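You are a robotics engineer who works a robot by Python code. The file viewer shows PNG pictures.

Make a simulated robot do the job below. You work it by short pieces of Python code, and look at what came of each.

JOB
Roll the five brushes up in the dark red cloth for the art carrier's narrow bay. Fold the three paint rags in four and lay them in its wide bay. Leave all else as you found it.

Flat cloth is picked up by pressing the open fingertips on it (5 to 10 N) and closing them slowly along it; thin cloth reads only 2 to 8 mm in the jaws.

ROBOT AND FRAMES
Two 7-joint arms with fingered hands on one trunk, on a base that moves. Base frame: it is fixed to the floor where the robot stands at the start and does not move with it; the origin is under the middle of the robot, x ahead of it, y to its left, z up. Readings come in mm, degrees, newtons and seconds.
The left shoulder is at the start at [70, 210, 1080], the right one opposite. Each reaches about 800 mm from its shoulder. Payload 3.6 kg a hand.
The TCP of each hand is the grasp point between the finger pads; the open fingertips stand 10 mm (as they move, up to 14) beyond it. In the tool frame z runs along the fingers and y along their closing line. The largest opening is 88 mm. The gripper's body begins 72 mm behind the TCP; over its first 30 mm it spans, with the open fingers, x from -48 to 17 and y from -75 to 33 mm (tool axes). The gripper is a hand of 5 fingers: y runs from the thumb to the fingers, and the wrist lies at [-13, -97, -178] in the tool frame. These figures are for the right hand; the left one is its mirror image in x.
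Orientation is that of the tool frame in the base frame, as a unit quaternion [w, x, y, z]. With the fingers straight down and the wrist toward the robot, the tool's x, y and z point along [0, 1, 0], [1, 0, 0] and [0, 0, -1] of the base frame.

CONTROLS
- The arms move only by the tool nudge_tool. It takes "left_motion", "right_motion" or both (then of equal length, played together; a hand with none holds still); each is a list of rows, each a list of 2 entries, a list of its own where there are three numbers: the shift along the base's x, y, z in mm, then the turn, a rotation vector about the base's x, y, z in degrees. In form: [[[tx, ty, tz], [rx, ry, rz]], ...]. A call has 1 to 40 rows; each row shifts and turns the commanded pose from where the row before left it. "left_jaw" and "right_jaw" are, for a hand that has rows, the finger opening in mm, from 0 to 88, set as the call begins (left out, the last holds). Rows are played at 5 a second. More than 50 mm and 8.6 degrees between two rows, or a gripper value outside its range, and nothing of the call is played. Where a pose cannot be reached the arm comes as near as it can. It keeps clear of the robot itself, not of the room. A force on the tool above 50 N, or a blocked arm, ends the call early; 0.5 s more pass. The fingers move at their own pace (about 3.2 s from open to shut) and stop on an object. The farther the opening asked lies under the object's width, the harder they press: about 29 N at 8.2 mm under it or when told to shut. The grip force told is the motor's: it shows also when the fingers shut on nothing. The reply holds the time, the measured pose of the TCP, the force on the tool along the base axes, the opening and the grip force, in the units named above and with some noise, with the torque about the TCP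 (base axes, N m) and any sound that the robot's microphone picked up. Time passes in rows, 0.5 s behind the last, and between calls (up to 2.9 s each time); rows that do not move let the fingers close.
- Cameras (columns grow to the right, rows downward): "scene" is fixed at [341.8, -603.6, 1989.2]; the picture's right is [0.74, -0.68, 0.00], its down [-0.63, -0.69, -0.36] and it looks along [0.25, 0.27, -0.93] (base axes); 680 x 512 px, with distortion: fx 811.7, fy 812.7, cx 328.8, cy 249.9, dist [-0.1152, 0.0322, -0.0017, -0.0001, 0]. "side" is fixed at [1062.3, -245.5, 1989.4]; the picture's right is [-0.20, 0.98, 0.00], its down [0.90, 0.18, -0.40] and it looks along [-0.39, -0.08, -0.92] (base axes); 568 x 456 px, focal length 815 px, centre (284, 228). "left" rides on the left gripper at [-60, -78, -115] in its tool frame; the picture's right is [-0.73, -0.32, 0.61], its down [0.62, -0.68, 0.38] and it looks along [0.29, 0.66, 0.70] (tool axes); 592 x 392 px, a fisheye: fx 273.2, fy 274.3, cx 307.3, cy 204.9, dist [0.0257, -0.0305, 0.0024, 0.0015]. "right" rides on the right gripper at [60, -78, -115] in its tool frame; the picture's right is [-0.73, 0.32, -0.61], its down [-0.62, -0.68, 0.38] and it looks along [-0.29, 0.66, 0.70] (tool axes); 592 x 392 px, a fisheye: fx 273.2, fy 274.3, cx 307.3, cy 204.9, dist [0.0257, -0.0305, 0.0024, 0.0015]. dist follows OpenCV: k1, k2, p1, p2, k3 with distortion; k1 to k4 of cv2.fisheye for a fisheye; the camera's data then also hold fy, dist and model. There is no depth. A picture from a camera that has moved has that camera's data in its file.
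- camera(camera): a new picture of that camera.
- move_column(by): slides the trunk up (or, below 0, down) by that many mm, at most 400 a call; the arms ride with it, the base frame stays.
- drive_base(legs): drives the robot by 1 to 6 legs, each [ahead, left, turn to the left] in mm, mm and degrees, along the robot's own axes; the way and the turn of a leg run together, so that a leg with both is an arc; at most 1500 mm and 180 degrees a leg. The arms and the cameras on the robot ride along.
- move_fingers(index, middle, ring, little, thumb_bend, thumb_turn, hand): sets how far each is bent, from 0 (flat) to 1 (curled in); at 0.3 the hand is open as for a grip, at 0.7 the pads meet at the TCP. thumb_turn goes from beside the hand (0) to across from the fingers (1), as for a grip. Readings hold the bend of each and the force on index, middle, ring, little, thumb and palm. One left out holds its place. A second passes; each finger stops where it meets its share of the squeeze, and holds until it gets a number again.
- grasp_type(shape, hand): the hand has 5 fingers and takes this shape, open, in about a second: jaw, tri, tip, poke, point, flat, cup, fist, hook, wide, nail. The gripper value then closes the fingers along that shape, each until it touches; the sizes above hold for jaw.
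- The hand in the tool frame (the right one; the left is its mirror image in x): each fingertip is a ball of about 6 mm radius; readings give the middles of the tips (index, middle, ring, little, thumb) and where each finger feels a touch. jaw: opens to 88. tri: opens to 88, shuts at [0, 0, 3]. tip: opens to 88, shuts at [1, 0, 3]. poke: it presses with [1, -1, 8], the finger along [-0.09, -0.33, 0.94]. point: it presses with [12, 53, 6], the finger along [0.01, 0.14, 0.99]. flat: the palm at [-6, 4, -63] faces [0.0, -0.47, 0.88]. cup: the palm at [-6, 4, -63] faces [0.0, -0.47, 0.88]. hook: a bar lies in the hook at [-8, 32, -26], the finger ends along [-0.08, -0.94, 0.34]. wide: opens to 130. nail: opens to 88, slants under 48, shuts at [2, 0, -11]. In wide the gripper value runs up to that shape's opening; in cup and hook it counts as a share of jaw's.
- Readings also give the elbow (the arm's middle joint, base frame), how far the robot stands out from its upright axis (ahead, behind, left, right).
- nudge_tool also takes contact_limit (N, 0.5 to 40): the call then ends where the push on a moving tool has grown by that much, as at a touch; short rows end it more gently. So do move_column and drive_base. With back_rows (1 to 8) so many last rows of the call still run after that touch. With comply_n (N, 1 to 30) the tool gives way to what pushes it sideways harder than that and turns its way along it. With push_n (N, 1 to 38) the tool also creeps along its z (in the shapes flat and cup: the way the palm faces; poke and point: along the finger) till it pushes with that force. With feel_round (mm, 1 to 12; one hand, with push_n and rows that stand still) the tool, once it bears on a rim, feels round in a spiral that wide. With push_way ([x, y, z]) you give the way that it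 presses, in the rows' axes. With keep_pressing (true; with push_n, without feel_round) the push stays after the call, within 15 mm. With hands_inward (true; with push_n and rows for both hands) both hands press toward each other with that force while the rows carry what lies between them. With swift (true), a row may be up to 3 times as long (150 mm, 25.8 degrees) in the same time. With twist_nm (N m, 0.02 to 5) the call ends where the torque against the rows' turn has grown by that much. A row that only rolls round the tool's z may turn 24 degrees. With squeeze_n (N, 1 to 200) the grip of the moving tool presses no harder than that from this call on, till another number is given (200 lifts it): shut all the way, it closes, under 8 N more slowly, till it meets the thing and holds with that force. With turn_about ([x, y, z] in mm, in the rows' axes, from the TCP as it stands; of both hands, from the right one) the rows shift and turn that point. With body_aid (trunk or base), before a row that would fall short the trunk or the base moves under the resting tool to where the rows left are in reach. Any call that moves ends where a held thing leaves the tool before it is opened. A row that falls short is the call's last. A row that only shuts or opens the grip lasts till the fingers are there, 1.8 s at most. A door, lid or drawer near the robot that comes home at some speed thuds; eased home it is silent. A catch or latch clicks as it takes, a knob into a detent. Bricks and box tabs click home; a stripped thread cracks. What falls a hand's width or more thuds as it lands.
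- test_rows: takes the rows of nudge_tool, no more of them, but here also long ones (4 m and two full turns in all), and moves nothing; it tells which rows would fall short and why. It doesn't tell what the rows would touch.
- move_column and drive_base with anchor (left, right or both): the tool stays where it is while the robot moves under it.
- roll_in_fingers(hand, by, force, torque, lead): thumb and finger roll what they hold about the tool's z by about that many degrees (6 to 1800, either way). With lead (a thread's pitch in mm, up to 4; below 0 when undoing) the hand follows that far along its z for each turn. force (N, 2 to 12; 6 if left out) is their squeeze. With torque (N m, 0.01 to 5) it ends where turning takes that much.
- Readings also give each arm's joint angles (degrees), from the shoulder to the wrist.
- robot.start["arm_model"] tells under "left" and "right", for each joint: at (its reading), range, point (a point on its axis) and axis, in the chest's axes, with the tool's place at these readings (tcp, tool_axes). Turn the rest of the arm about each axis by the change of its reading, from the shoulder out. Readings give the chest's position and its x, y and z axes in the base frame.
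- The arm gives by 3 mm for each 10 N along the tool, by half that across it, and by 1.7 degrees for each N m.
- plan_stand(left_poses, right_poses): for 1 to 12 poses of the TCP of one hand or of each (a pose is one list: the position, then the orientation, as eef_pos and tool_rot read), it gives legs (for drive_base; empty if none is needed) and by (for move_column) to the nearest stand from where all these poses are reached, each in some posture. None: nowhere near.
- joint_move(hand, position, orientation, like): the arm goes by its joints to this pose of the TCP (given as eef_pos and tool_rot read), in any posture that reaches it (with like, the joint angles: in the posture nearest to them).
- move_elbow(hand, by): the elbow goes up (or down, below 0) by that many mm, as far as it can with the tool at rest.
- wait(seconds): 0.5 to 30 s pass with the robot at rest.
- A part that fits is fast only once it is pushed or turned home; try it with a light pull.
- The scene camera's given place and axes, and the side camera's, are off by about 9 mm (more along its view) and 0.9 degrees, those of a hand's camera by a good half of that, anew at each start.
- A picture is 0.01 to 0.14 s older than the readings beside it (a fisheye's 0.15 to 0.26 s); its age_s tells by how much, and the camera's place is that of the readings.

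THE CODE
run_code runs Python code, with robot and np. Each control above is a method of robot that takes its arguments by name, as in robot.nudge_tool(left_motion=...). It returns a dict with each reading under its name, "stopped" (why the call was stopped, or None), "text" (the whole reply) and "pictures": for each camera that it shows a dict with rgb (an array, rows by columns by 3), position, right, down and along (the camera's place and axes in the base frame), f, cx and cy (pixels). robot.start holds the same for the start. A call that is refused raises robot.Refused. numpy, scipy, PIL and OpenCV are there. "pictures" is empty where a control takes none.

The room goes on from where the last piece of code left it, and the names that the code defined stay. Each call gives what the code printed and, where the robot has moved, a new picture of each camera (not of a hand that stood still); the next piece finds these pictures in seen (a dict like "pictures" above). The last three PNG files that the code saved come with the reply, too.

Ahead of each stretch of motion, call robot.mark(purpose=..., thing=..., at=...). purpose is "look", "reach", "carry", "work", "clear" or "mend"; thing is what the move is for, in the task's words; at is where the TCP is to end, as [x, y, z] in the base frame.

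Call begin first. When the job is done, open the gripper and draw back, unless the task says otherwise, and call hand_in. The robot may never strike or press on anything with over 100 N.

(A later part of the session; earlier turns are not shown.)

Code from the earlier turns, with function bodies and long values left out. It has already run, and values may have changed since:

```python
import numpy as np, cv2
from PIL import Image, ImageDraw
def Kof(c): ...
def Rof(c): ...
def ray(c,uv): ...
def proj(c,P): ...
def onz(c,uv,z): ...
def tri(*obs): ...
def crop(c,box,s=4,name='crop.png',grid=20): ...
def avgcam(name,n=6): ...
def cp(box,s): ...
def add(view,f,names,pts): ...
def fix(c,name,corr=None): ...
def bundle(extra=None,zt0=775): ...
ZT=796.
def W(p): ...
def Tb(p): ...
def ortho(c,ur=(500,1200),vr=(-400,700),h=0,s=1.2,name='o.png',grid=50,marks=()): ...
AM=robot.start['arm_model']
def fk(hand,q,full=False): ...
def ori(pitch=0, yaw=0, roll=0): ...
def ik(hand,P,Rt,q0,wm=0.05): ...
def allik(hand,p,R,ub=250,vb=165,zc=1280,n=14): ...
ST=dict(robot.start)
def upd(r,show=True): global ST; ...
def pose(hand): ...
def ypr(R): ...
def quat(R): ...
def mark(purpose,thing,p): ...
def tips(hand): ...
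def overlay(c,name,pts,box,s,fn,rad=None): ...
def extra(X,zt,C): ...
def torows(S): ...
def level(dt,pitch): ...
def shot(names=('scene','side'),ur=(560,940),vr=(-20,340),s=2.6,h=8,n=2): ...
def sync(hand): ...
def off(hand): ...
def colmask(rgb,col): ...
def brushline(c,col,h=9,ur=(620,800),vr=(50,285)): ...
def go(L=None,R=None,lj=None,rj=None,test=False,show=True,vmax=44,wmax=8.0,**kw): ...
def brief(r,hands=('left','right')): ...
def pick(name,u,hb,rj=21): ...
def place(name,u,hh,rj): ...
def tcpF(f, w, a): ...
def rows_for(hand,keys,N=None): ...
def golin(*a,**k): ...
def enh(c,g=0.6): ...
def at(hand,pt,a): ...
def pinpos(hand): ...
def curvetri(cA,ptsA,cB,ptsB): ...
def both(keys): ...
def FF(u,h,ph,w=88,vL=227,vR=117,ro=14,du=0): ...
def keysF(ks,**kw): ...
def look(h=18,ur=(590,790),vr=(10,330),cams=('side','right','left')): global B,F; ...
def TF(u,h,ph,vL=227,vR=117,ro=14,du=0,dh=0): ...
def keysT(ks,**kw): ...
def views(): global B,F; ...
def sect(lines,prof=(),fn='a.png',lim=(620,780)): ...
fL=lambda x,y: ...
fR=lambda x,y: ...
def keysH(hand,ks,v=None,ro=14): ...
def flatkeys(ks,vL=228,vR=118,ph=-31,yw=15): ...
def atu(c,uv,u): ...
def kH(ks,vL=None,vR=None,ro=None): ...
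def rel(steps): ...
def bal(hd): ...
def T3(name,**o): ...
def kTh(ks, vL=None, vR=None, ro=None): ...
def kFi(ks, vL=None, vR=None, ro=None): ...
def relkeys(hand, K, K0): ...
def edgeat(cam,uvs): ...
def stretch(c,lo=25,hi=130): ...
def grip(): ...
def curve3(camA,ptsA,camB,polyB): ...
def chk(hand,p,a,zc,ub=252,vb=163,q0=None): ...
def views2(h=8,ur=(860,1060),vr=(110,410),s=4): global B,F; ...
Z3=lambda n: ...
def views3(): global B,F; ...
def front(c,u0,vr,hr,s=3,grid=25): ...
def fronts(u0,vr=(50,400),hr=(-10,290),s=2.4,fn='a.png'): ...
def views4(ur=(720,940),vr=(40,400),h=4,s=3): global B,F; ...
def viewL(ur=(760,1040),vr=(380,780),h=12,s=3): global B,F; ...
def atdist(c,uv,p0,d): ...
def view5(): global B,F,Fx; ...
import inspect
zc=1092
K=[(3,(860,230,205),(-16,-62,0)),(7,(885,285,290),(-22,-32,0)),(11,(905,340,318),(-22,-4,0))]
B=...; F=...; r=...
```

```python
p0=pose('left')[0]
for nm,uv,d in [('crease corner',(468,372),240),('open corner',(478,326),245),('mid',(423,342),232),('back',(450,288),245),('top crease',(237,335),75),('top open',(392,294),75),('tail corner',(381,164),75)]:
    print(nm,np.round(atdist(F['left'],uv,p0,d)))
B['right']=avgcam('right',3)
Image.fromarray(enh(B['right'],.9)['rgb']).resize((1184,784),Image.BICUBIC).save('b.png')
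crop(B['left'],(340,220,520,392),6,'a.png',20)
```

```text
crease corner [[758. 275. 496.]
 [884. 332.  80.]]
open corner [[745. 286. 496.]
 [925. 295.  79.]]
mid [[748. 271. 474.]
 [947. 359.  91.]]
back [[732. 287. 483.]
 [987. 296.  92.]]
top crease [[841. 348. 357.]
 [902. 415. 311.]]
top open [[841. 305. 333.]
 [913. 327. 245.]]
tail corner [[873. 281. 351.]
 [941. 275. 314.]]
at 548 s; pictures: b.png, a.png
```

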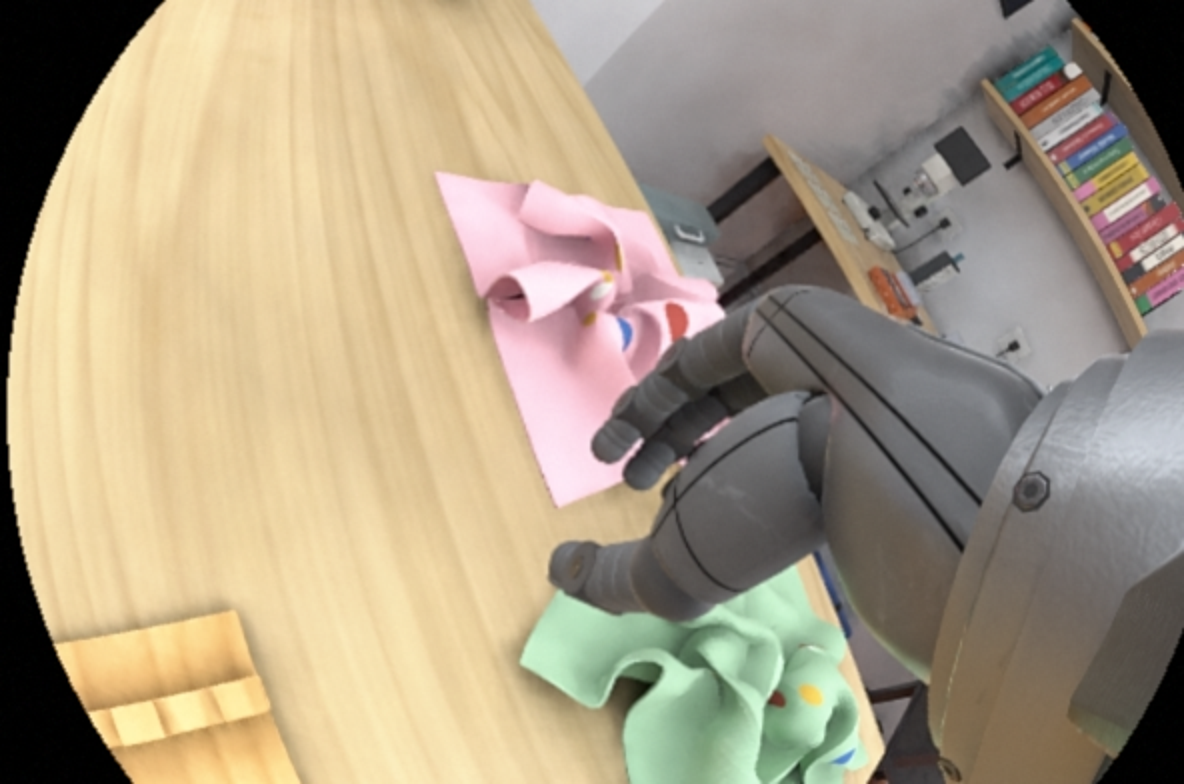

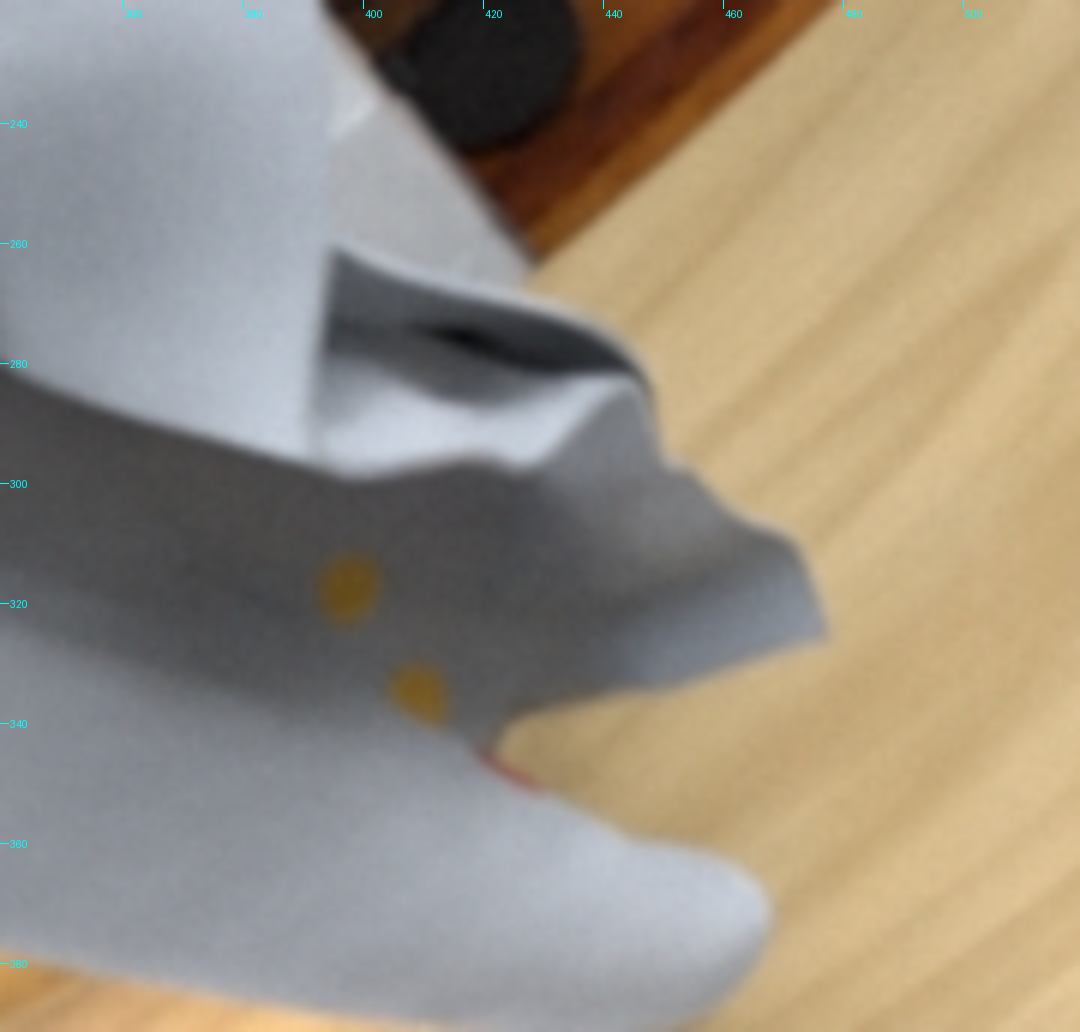

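```python
am=robot.start['arm_model']['left']
print([ (j['range']) for j in am['joints']] if 'joints' in am else am.keys())
def tab(hand,pts,zc=1092,ub=252,vb=163):
    q0=None
    for p,a in pts:
        q,e,mg=chk(hand,p,a,zc,ub,vb,q0); print(p,a,np.round(q),np.round(e,1),np.round(mg,1))
for vb,zc in [(163,1092),(400,1092),(400,1200)]:
    print(vb,zc)
    tab('left',[((890,450,260),(10,-90,0)),((890,450,260),(20,-90,0)),((890,570,230),(20,-90,0)),((890,712,120),(15,-90,0)),((890,615,45),(0,-90,0)),
     ((960,650,260),(10,0,0)),((830,650,120),(10,0,0)),((890,700,260),(0,45,0)),((890,570,230),(10,90,0)),((890,430,120),(10,90,0))],zc,272,vb)
```

```text
dict_keys(['at', 'range', 'point', 'axis', 'slides', 'tcp', 'tool_axes'])
163 1092
(890, 450, 260) (10, -90, 0) [ 125.   27. -147.   47.  164.  -81.  -89.] 20.0 0.0
(890, 450, 260) (20, -90, 0) [ 126.   24. -147.   48.  156.  -81.  -86.] 17.6 0.0
(890, 570, 230) (20, -90, 0) [ 122.   34. -147.   42.  150.  -81.  -97.] 29.2 0.0
(890, 712, 120) (15, -90, 0) [ 101.   40. -147.   18.  158.  -81. -120.] 53.4 0.0
(890, 615, 45) (0, -90, 0) [  91.   39. -134.   22.  164.  -81. -117.] 40.2 0.0
(960, 650, 260) (10, 0, 0) [104.  32. -74.  11.  78. -74. -21.] 28.2 7.3
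(830, 650, 120) (10, 0, 0) [ 96.  70. -95.  74.  90. -64.   4.] 0.0 16.9
(890, 700, 260) (0, 45, 0) [ 118.   53. -114.   54.   78.  -72.   45.] 0.0 8.6
(890, 570, 230) (10, 90, 0) [ 127.   32. -147.   58.  108.  -81.  100.] 14.2 0.0
(890, 430, 120) (10, 90, 0) [ 116.   20. -142.   64.  109.  -81.  121.] 0.0 0.4
400 1092
(890, 450, 260) (10, -90, 0) [ 117.    3. -134.   35.  164.  -81.  -69.] 2.8 0.0
(890, 450, 260) (20, -90, 0) [ 120.   -2. -142.   36.  164.  -81.  -68.] 9.4 0.0
(890, 570, 230) (20, -90, 0) [ 121.   11. -147.   43.  163.  -81.  -79.] 0.6 0.0
(890, 712, 120) (15, -90, 0) [ 104.   31. -126.   40.  142.  -81.  -90.] 0.0 0.0
(890, 615, 45) (0, -90, 0) [ 84.  32. -94.  44. 128. -76. -85.] 0.0 5.5
(960, 650, 260) (10, 0, 0) [ 113.   24. -110.   42.  104.  -72.   16.] 0.0 8.5
(830, 650, 120) (10, 0, 0) [ 107.   54. -110.  100.   78.  -64.   50.] 0.0 17.1
(890, 700, 260) (0, 45, 0) [ 133.   34. -134.   81.   89.  -75.   83.] 0.0 6.1
(890, 570, 230) (10, 90, 0) [ 130.    7. -147.   65.  125.  -81.  122.] 20.2 0.0
(890, 430, 120) (10, 90, 0) [ 113.  -12. -147.   49.  130.  -81.  131.] 15.8 0.0
400 1200
(890, 450, 260) (10, -90, 0) [  99.   12. -101.   46.  126.  -75.  -60.] 0.0 5.7
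(890, 450, 260) (20, -90, 0) [ 102.    6. -109.   41.  125.  -79.  -59.] 0.0 2.0
(890, 570, 230) (20, -90, 0) [ 102.   23. -112.   52.  125.  -76.  -66.] 0.0 4.6
(890, 712, 120) (15, -90, 0) [  85.   31. -102.   35.  122.  -78.  -92.] 0.0 3.3
(890, 615, 45) (0, -90, 0) [ 70.  19. -79.  20. 118. -77. -99.] 0.0 4.0
(960, 650, 260) (10, 0, 0) [ 98.  31. -97.  54.  86. -67.  24.] 0.0 14.0
(830, 650, 120) (10, 0, 0) [  85.   54. -100.   98.   63.  -59.   53.] 0.0 22.0
(890, 700, 260) (0, 45, 0) [ 119.   39. -129.   87.   75.  -72.   94.] 0.0 9.3
(890, 570, 230) (10, 90, 0) [ 116.    5. -146.   60.  120.  -81.  126.] 0.0 0.0
(890, 430, 120) (10, 90, 0) [  95.  -16. -147.   34.  123.  -81.  131.] 6.5 0.0
at 548 s; pictures: none, as the robot has not moved
```

```python
print(ZT)
a=[ortho(F[k],(-300,700),(-700,1100),-ZT+5,0.7,None,100) for k in ('scene','side')]
im=Image.new('RGB',(a[0].width,a[0].height*2)); im.paste(a[0],(0,0)); im.paste(a[1],(0,a[0].height)); im.save('a.png')
print({k:v for k,v in ST.items() if 'base' in k or 'stand' in k or 'chest' in k})
```

```text
796.0
{'stands out': [680.0, 270.0, 470.0, 500.0], 'chest position': [291.4, 80.9, 1086.9], 'chest axes': [[0.9543, -0.2988, -0.0034], [0.2988, 0.9543, 0.0003], [0.0031, -0.0013, 1.0]]}
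at 548 s; pictures: a.png
```

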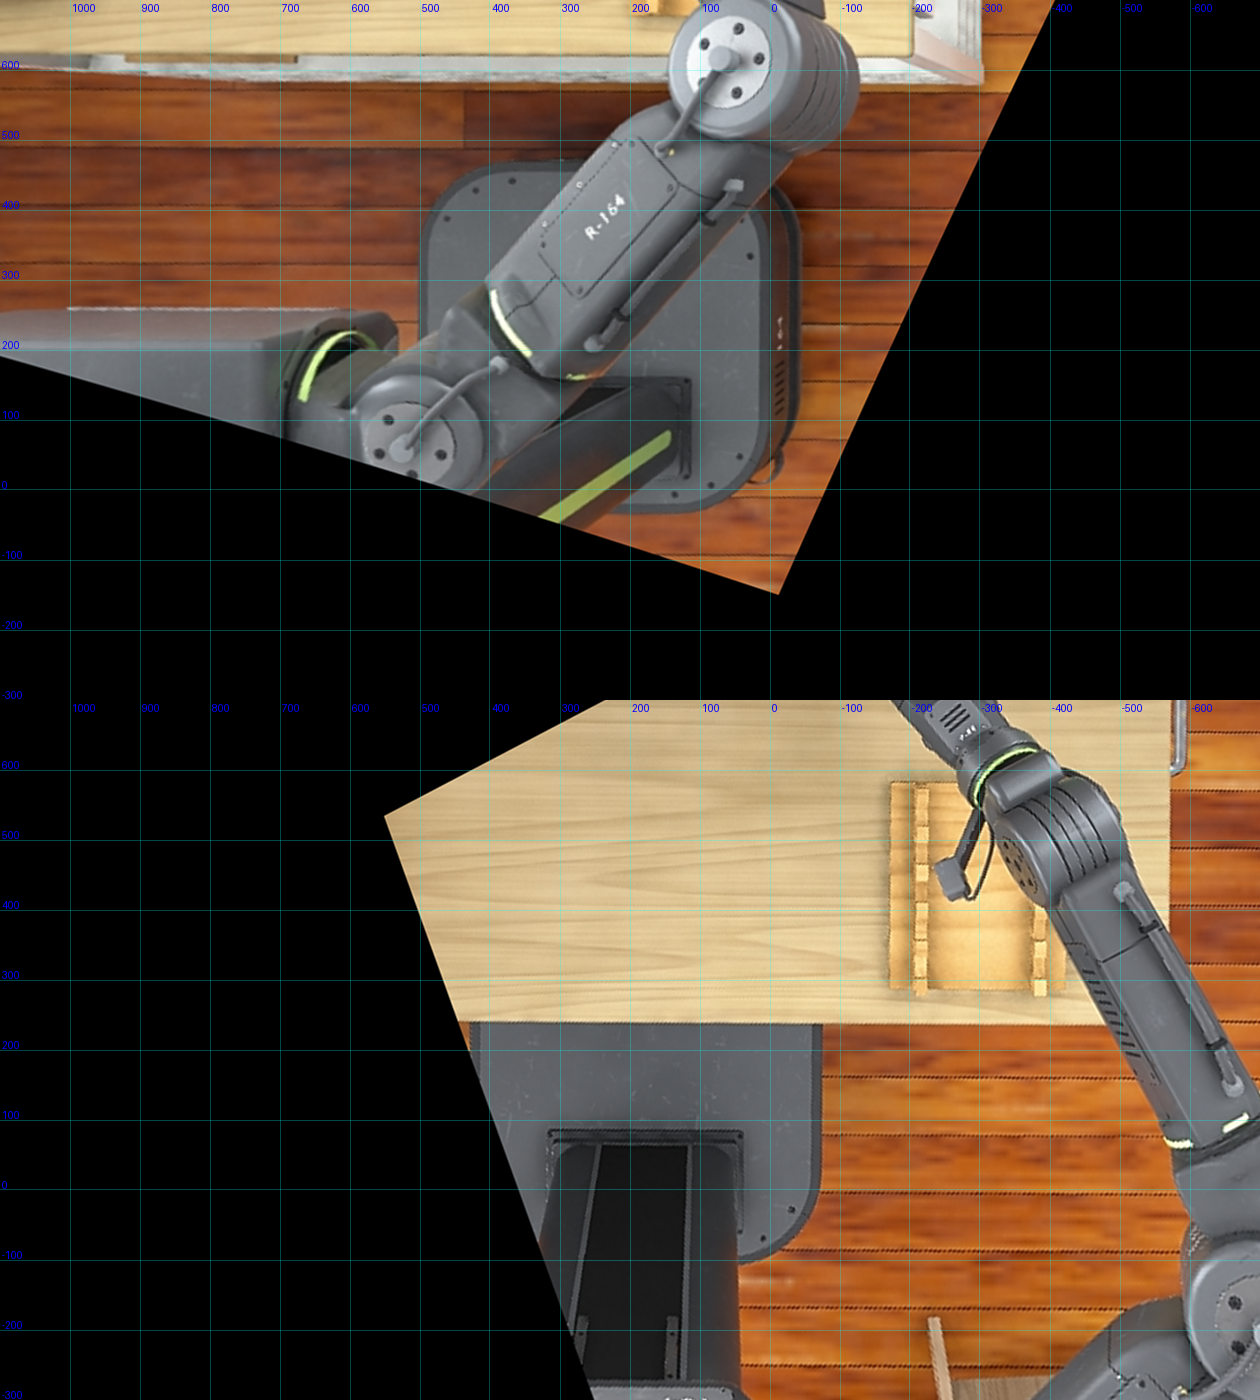

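```python
print(Tb(ST['chest position']))
for vb,zc in [(163,1190),(163,1240),(420,1190),(420,1240)]:
    print(vb,zc)
    if vb==163: P=[((905,340,318),(-22,-4,0)),((905,380,318),(0,0,0)),((905,390,318),(12,0,0)),((905,390,318),(20,0,0))]
    else: P=[((905,650,318),(12,0,0)),((975,650,260),(12,0,0)),((985,650,260),(20,0,0)),((830,650,120),(10,0,0)),((930,650,45),(0,0,0)),((950,650,22),(0,0,0)),((975,490,260),(12,0,0)),((830,490,120),(10,0,0)),((950,490,22),(0,0,0))]
    tab('left',P,zc,252,vb)
```

```text
[254.2 163.9 290.9]
163 1190
(905, 340, 318) (-22, -4, 0) [ 98.  46. -91.  99.  47. -58.  62.] 0.0 23.1
(905, 380, 318) (0, 0, 0) [ 110.   40. -104.   79.   81.  -64.   43.] 0.0 17.2
(905, 390, 318) (12, 0, 0) [ 114.   32. -112.   63.  100.  -69.   30.] 0.0 11.8
(905, 390, 318) (20, 0, 0) [ 113.   24. -118.   49.  112.  -76.   20.] 0.0 5.5
163 1240
(905, 340, 318) (-22, -4, 0) [ 91.  47. -90. 100.  39. -56.  66.] 0.0 25.1
(905, 380, 318) (0, 0, 0) [ 104.   41. -103.   82.   75.  -61.   46.] 0.0 20.3
(905, 390, 318) (12, 0, 0) [ 106.   34. -107.   67.   92.  -67.   33.] 0.0 13.6
(905, 390, 318) (20, 0, 0) [ 108.   27. -115.   54.  106.  -72.   24.] 0.0 9.4
420 1190
(905, 650, 318) (12, 0, 0) [ 113.   32. -112.   63.   99.  -70.   29.] 0.0 11.5
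(975, 650, 260) (12, 0, 0) [ 96.  10. -89.  15.  88. -71.   5.] 0.0 10.1
(985, 650, 260) (20, 0, 0) [ 94.   8. -77.  11.  76. -74.   3.] 24.5 7.0
(830, 650, 120) (10, 0, 0) [  88.   48. -102.   93.   66.  -59.   54.] 0.0 22.1
(930, 650, 45) (0, 0, 0) [ 66.  33. -79.  63.  50. -48.  40.] 0.0 33.1
(950, 650, 22) (0, 0, 0) [ 63.  26. -72.  49.  50. -45.  31.] 0.0 36.3
(975, 490, 260) (12, 0, 0) [ 94.  -7. -78.  11.  72. -71.  19.] 8.4 9.1
(830, 490, 120) (10, 0, 0) [  91.   25. -106.   88.   65.  -64.   72.] 0.0 17.4
(950, 490, 22) (0, 0, 0) [ 66.   6. -79.  40.  42. -48.  47.] 0.0 29.4
420 1240
(905, 650, 318) (12, 0, 0) [ 106.   35. -106.   67.   92.  -67.   33.] 0.0 13.6
(975, 650, 260) (12, 0, 0) [ 91.  14. -91.  23.  87. -66.  10.] 0.0 15.0
(985, 650, 260) (20, 0, 0) [ 90.   8. -74.  11.  73. -70.   3.] 22.5 9.1
(830, 650, 120) (10, 0, 0) [ 78.  47. -97.  90.  60. -57.  54.] 0.0 24.4
(930, 650, 45) (0, 0, 0) [ 58.  28. -71.  54.  45. -44.  35.] 0.0 37.2
(950, 650, 22) (0, 0, 0) [ 58.  19. -64.  36.  47. -38.  23.] 0.0 34.0
(975, 490, 260) (12, 0, 0) [ 90.  -7. -85.  11.  77. -66.  20.] 6.6 9.2
(830, 490, 120) (10, 0, 0) [  84.   24. -106.   85.   59.  -61.   73.] 0.0 20.2
(950, 490, 22) (0, 0, 0) [ 63.  -4. -73.  17.  42. -37.  36.] 0.0 15.0
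at 548 s; pictures: none, as the robot has not moved
```

```python
mark('carry','grey paint rag',(905,385,322))
r=robot.move_column(by=100,anchor='left'); upd(r); sync('left'); sync('right')
K=[(4,(905,362,320),(-4,-2,0)),(8,(905,385,322),(15,0,0))]
r=go(L=K,test=True)
if 'every row' in r['text']:
    r=go(L=K)
    B={k:avgcam(k,3) for k in ('left','right','scene')}; F={k:fix(B[k],k) for k in B}
    Image.fromarray(enh(B['left'],.9)['rgb']).resize((1480,980),Image.BICUBIC).save('c.png')
    Image.fromarray(enh(B['right'],.9)['rgb']).resize((1184,784),Image.BICUBIC).save('b.png')
```

```text
t 550.4 stopped None
 L p [905.  340.5 317.7] pyr [-21.8  -4.1   0.1] F [0.8 0.7 0.7] w 0.0 g 29.2 ff [0.0, 0.0, 0.1, 0.0, 0.0, 0.0] q [87, 46, -75, 100, 44, -64, 55] touch None
 R p [879.6 -73.9 173.4] pyr [-3.8 39.8  0.2] F [ 0.  -0.1 -0.7] w 28.8 g 0.1 ff [0.0, 0.0, 0.1, 0.1, 0.0, 0.1] q [102, 49, -117, 80, 115, -34, -20] touch None
8 every row is in reach
left fingertips at the last pose, as now bent (base frame): [[982.0, 92.0, 1113.0], [984.0, 105.0, 1115.0], [985.0, 122.0, 1118.0], [991.0, 132.0, 1129.0], [971.0, 101.0, 1119.0]]
t 552.7 stopped None
 L p [905.6 385.4 322.5] pyr [15.   0.2 -0. ] F [ 0.3 -0.9  0.4] w 0.0 g 28.8 ff [0.0, 0.1, 0.1, 0.0, 0.0, 0.0] q [106, 31, -94, 59, 89, -81, 28] touch None
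at 553 s; pictures: scene, right, left, side, c.png, b.png
```

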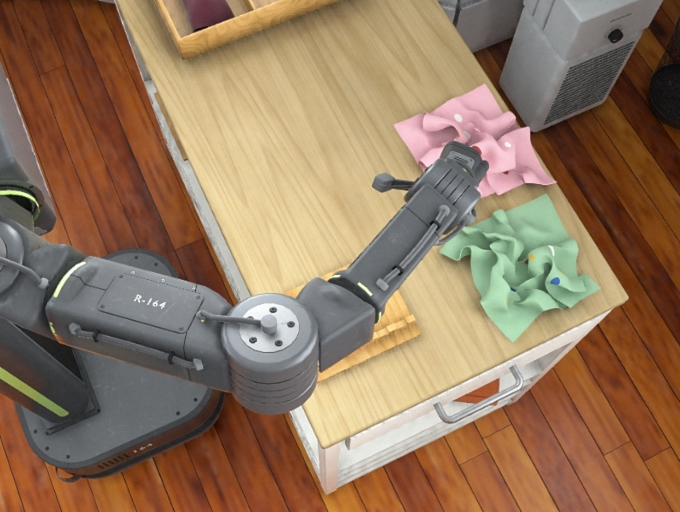

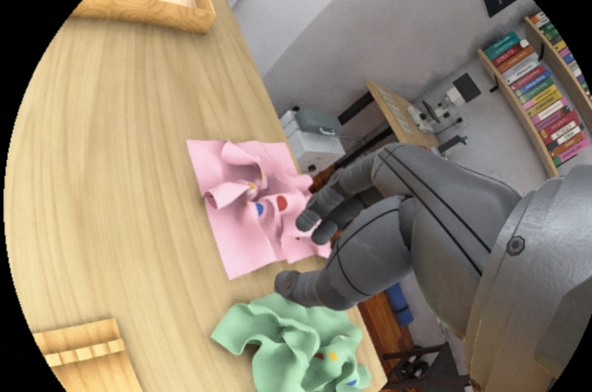

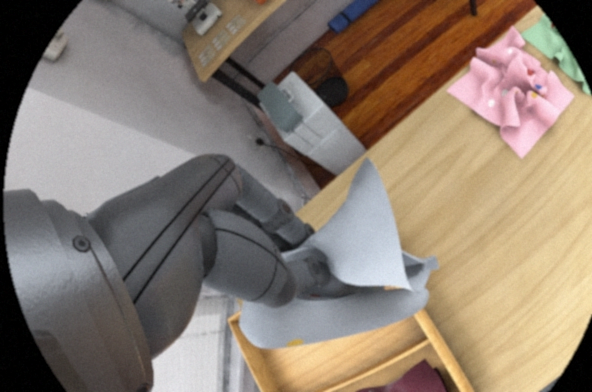

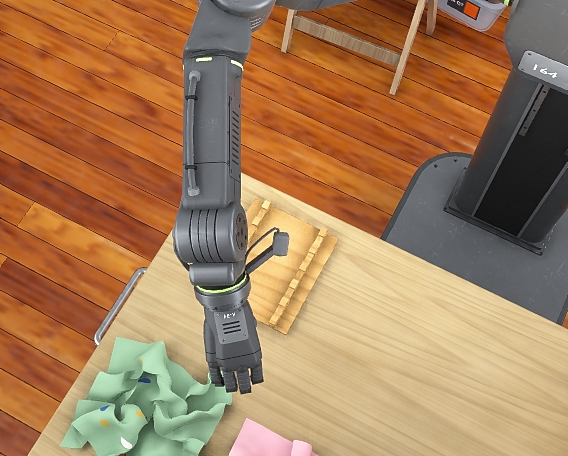

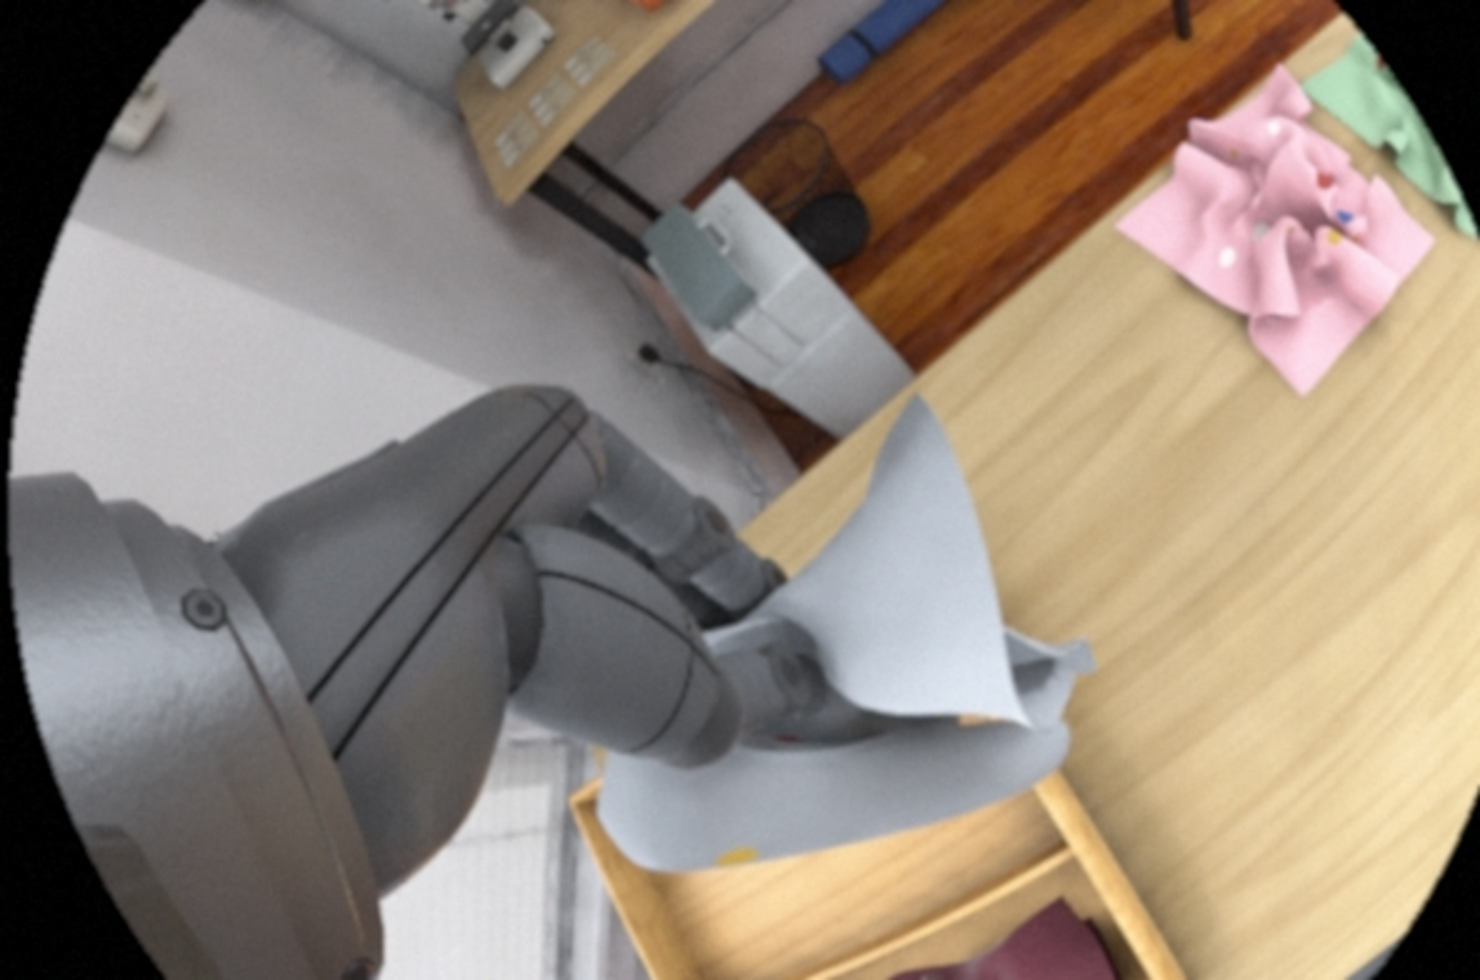

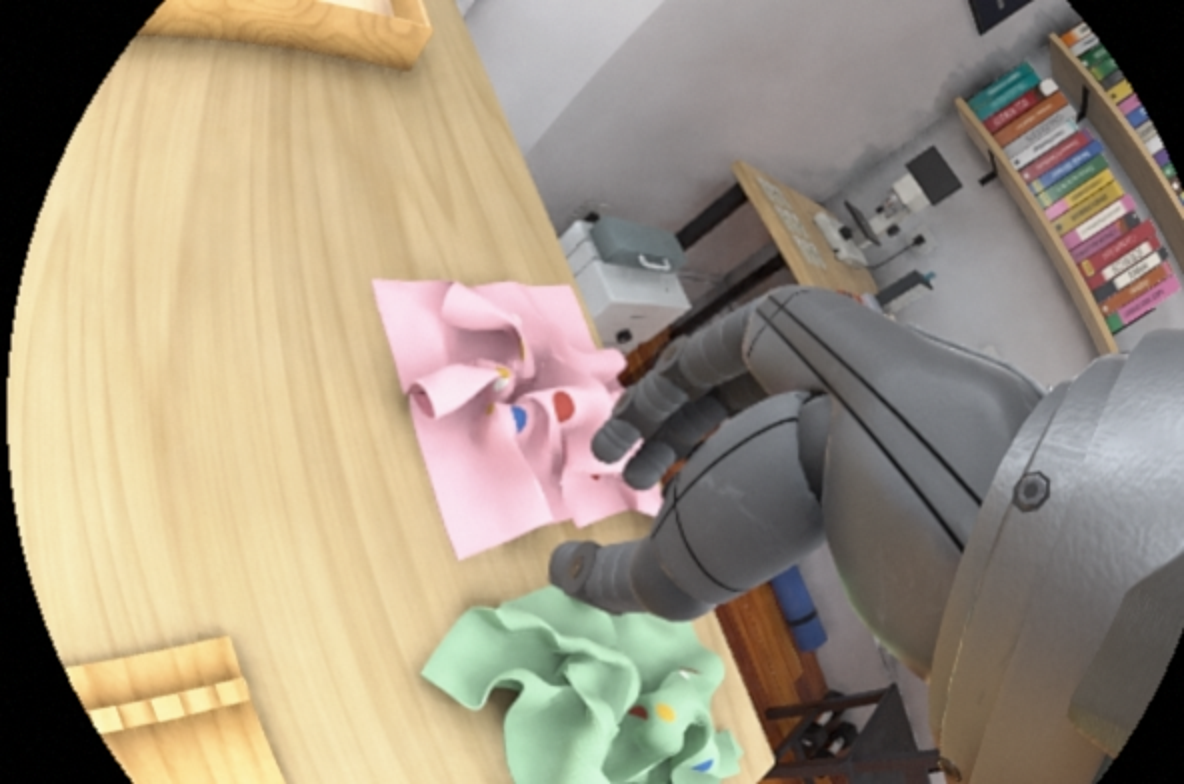

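```python
p0=pose('left')[0]
for nm,uv,d in [('crease corner',(427,298),240),('open corner',(437,263),245),('top crease',(243,325),75),('tail corner',(367,158),75)]:
    print(nm,atdist(F['left'],uv,p0,d)[1])
P=[((930,450,250),(0,-100,0)),((900,500,235),(0,-90,0)),((886,600,215),(0,-90,0)),((886,700,170),(0,-90,0)),((886,712,115),(0,-90,0)),((886,615,45),(0,-90,0)),((886,615,22),(0,-90,0)),((886,465,22),(0,-90,0))]
for ub in (252,275):
  for vb in (350,420,500):
    for zc in (1190,1250):
        q0=np.array([99,12,-101,46,126,-75,-60.]); out=[]
        for p,a in P:
            q,e,mg=chk('left',p,a,zc,ub,vb,q0); out.append((round(e),round(mg),round(q[3])))
        print(ub,vb,zc,out)
print(AM['left']['range'])
```

```text
crease corner [845. 378.  90.]
open corner [875. 342.  83.]
top crease [901. 460. 312.]
tail corner [945. 327. 297.]
252 350 1190 [(27, 0, 19), (0, 0, 29), (2, 0, 33), (20, 0, 26), (24, 0, 18), (13, 3, 11), (18, 5, 11), (6, 9, 11)]
252 350 1250 [(25, 0, 12), (0, 1, 27), (0, 0, 25), (21, 0, 17), (31, 1, 11), (26, 9, 11), (32, 9, 11), (21, 9, 11)]
252 420 1190 [(29, 0, 11), (0, 1, 29), (0, 1, 40), (5, 0, 27), (9, 0, 18), (5, 4, 11), (9, 7, 11), (9, 9, 11)]
252 420 1250 [(29, 3, 11), (0, 4, 27), (0, 4, 37), (7, 0, 17), (16, 1, 11), (18, 9, 11), (24, 9, 11), (24, 9, 11)]
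252 500 1190 [(39, 5, 11), (2, 0, 11), (0, 6, 42), (0, 2, 36), (0, 1, 27), (1, 8, 11), (6, 9, 11), (18, 9, 11)]
252 500 1250 [(39, 9, 11), (3, 5, 11), (0, 9, 40), (0, 3, 28), (5, 3, 11), (15, 9, 11), (21, 9, 11), (34, 9, 11)]
275 350 1190 [(14, 0, 26), (0, 4, 48), (0, 0, 47), (10, 0, 33), (12, 0, 24), (0, 0, 17), (4, 2, 11), (0, 14, 35)]
275 350 1250 [(11, 0, 18), (0, 7, 47), (0, 3, 45), (10, 0, 24), (18, 0, 12), (12, 7, 11), (18, 9, 11), (7, 9, 11)]
275 420 1190 [(15, 0, 17), (0, 7, 48), (0, 6, 54), (0, 0, 41), (0, 0, 31), (0, 10, 36), (0, 9, 29), (0, 16, 30)]
275 420 1250 [(14, 0, 11), (0, 10, 47), (0, 9, 52), (0, 1, 34), (3, 0, 13), (4, 8, 11), (10, 9, 11), (9, 9, 11)]
275 500 1190 [(25, 2, 11), (0, 8, 41), (0, 10, 56), (0, 7, 52), (0, 8, 46), (0, 15, 41), (0, 14, 35), (4, 9, 11)]
275 500 1250 [(25, 6, 11), (0, 12, 40), (0, 13, 54), (0, 9, 47), (0, 8, 36), (0, 10, 12), (7, 9, 11), (19, 9, 11)]
[[-66.0, 170.0], [-23.0, 147.0], [-147.0, 147.0], [2.0, 144.0], [-164.0, 164.0], [-81.0, 81.0], [-172.0, 172.0]]
at 553 s; pictures: none, as the robot has not moved
```

```python
P=[((905,450,255),(0,-115,0)),((905,450,255),(0,-115,8)),((905,450,255),(0,-115,-8)),((905,450,255),(-10,-115,0)),((880,510,235),(0,-100,0)),((886,700,170),(0,-90,0)),((886,712,115),(0,-90,0)),((886,615,22),(0,-90,0)),((886,465,22),(0,-90,0))]
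for ub in (285,295):
  for vb in (400,440,480):
    for zc in (1190,):
        q0=np.array([99,12,-101,46,126,-75,-60.]); out=[]
        for p,a in P:
            q,e,mg=chk('left',p,a,zc,ub,vb,q0); out.append((round(e),round(mg),round(q[3])))
        print(ub,vb,zc,out)
crop(B['scene'],(0,180,300,512),3,'a.png',20)
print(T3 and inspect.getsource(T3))
```

```text
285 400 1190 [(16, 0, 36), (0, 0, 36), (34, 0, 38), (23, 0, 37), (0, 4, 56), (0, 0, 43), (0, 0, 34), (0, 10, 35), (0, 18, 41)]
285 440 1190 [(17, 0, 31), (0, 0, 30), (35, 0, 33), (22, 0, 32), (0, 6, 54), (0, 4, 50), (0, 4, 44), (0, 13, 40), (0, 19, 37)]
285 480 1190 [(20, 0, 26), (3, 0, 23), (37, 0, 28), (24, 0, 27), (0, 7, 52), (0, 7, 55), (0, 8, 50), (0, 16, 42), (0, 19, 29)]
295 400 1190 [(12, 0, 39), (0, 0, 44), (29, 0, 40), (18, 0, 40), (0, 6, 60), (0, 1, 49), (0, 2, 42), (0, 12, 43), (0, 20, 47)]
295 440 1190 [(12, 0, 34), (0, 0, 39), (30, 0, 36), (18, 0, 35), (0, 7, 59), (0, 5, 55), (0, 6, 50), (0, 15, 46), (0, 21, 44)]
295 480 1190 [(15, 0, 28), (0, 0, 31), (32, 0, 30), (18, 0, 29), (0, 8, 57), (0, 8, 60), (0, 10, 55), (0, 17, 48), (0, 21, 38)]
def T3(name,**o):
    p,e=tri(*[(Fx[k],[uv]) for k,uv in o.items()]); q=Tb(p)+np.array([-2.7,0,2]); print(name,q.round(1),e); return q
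at 553 s; pictures: a.png
```

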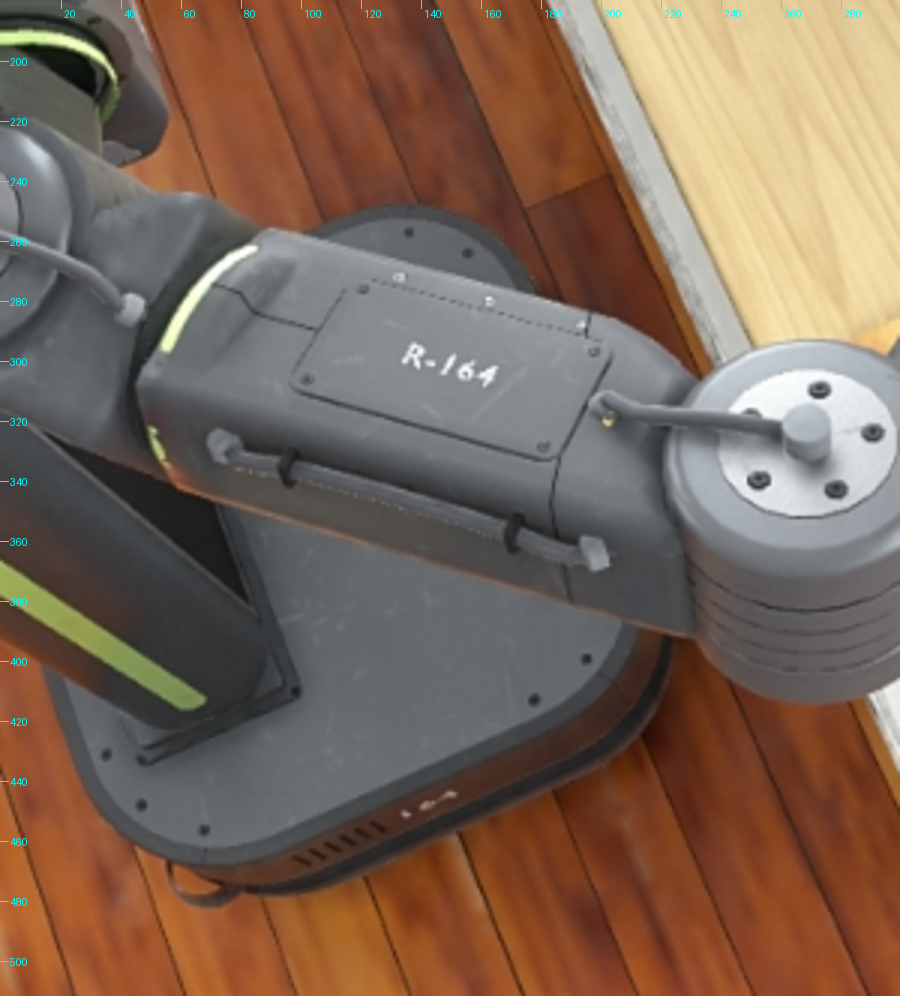

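```python
mark('carry','grey paint rag',(900,455,322))
K=[(4,(902,420,322),(2,-22,2)),(8,(900,450,322),(-4,-45,5))]
r=go(L=K,test=True)
if 'every row' in r['text']:
    r=go(L=K)
    r=robot.drive_base(legs=[[46,277,0]],anchor='left'); upd(r); sync('left'); sync('right')
    print(Tb(ST['chest position']), ST['chest axes'][0])
    print(r['text'][:300])
    B={k:avgcam(k,3) for k in ('left','right','scene')}; F={k:fix(B[k],k) for k in B}
    Image.fromarray(enh(B['left'],.9)['rgb']).resize((1480,980),Image.BICUBIC).save('c.png')
    Image.fromarray(enh(B['right'],.9)['rgb']).resize((1184,784),Image.BICUBIC).save('b.png')
```

```text
9 every row is in reach
left fingertips at the last pose, as now bent (base frame): [[991.0, 155.0, 1115.0], [1002.0, 162.0, 1117.0], [1014.0, 173.0, 1120.0], [1023.0, 179.0, 1132.0], [989.0, 169.0, 1116.0]]
t 556.5 stopped None
 L p [899.9 449.7 322.6] pyr [ -4.  -44.7   4.9] F [ 0.8 -0.1  1.1] w 0.0 g 29.1 ff [0.1, 0.0, 0.0, 0.0, 0.1, 0.0] q [99, 50, -86, 68, 106, -64, -29] touch None
t 563.0 stopped None
 L p [900.8 446.3 322.6] pyr [ -4.1 -44.6   5. ] F [0.9 0.2 0.9] w 0.0 g 29.0 ff [0.0, 0.0, 0.1, 0.0, 0.0, 0.1] q [106, 26, -95, 86, 87, -55, 18] touch None
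 R p [926.9 199.8 173.9] pyr [-3.8 39.7  0.2] F [ 0.  -0.4 -0.6] w 28.8 g 0.2 ff [0.0, 0.1, 0.0, 0.0, 0.0, 0.0] q [102, 49, -117, 80, 115, -34, -20] touch None
[301.8 437.6 390.9] [0.9543, -0.2989, -0.0037]
t: 563.0
left_eef_pos: [992.8, 158.2, 1118.6]
left_tool_rot: [0.024, 0.968, 0.244, 0.051]
left_contact_force: [0.9, -0.1, 0.9]
left_moment: [0.08, 0.13, -0.04]
left_gripper_width: 0.0
left_gripper_force: 29.0
left_shape: jaw
left_bend: [0.66, 0.71, 0.72, 0.72, 0.68, 1.0]
left_finger forces: [0.0, 0.
at 564 s; pictures: scene, right, left, side, c.png, b.png
```

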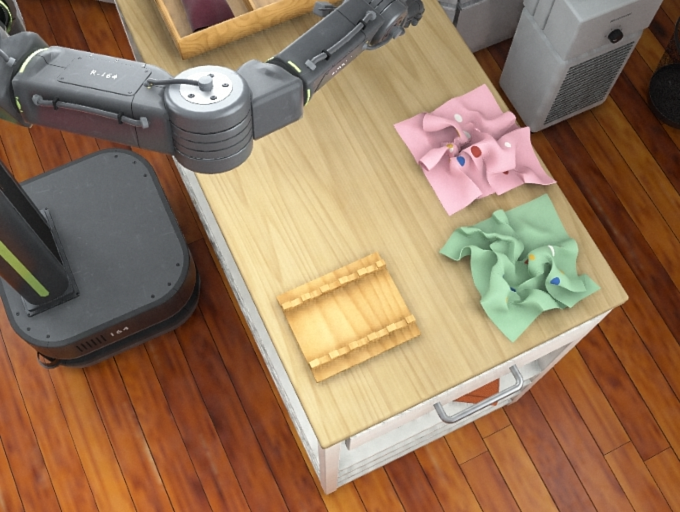

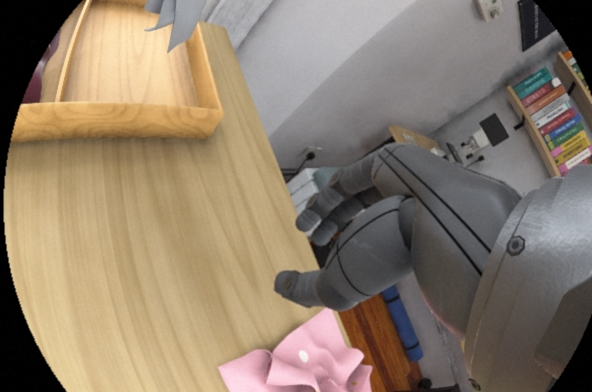

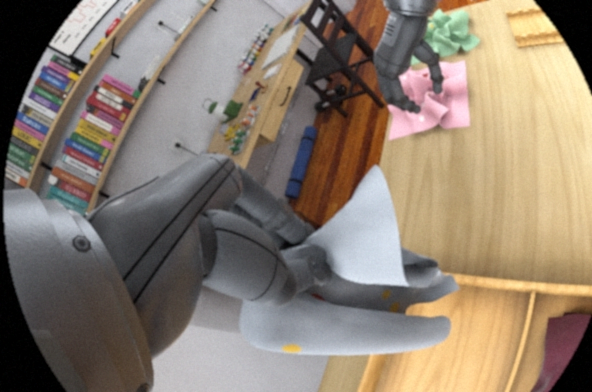

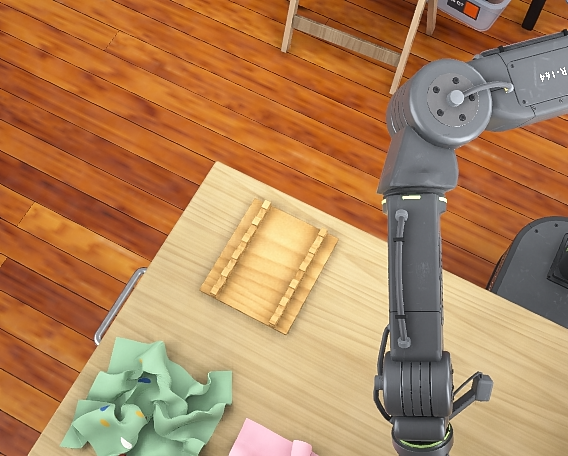

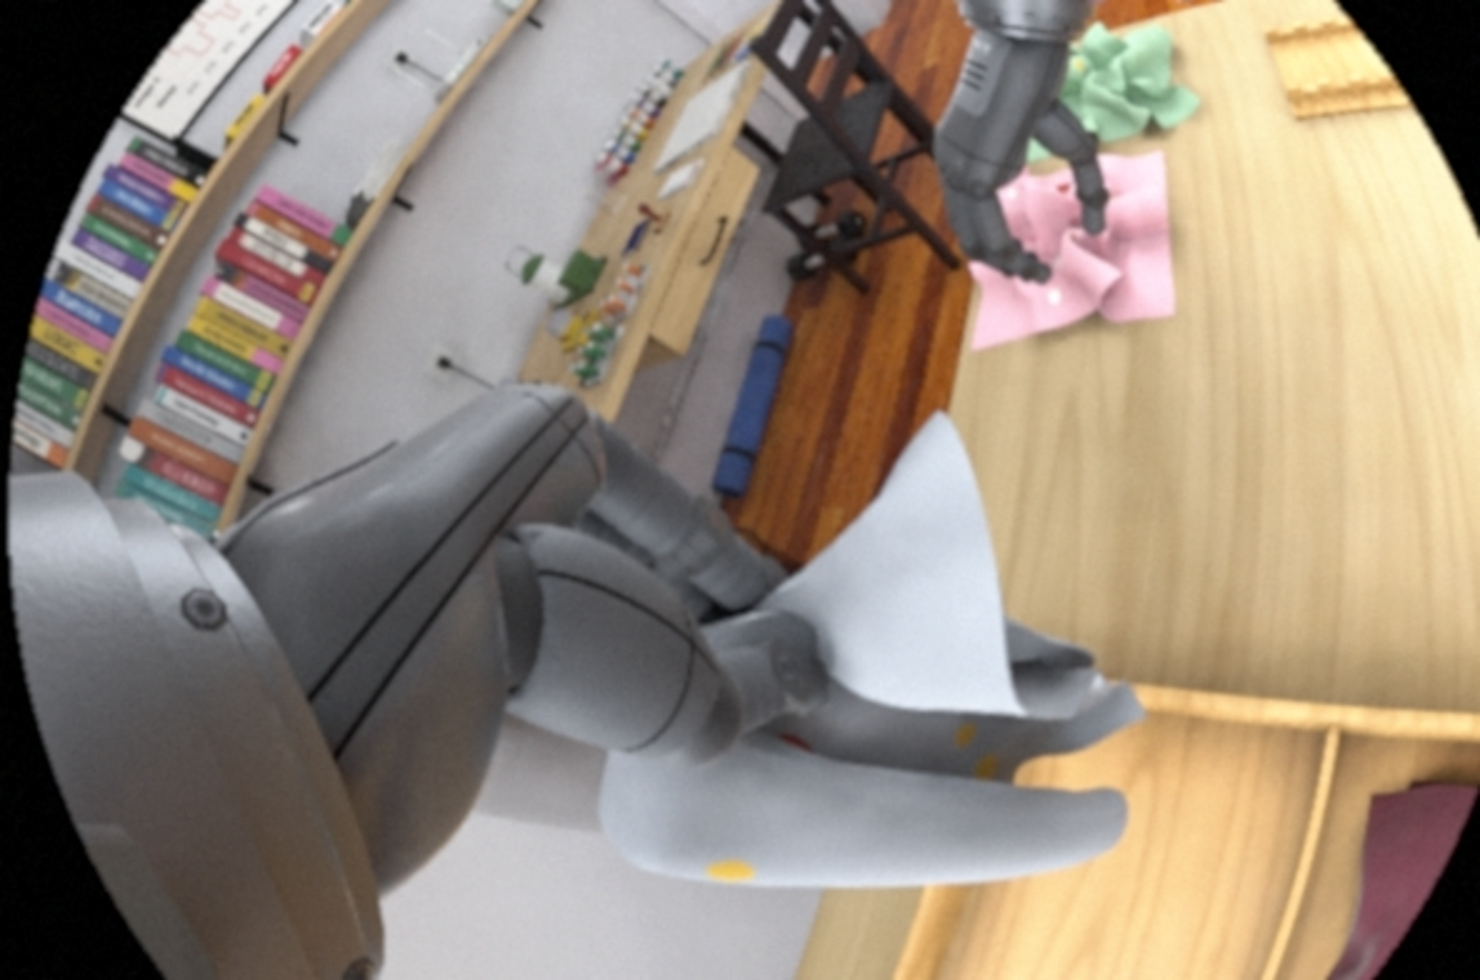

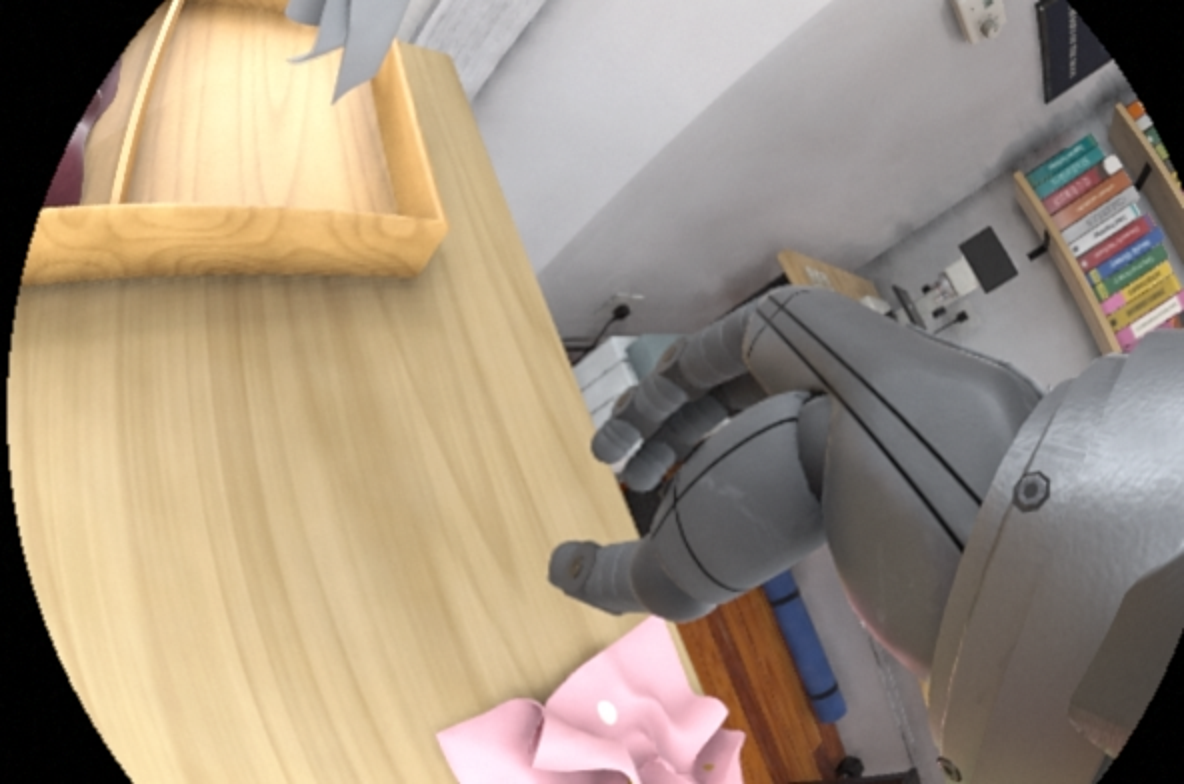

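```python
Fx=F; UB,VB,ZC=300,437,1190
crop(B['left'],(380,240,480,360),8,'a.png',10); crop(B['right'],(125,0,225,70),10,'b.png',10)
T3('open inner',left=(457.5,285),right=(144.5,31))
T3('open outer',left=(438,271),right=(167,51))
T3('crease',left=(450,325),right=(145,9))
p0=pose('left')[0]
print(atdist(F['left'],(406,310),p0,232)[1])
ortho(F['right'],(740,1040),(380,780),58,2.5,'c.png',25)
```

```text
open inner [867.9 426.  140.7] [0.2, 0.2]
open outer [895.6 412.8 130.6] [1.3, 1.3]
crease [866.3 467.5 142.7] [0.6, 0.6]
[943. 463.  95.]
at 564 s; pictures: a.png, b.png, c.png
```

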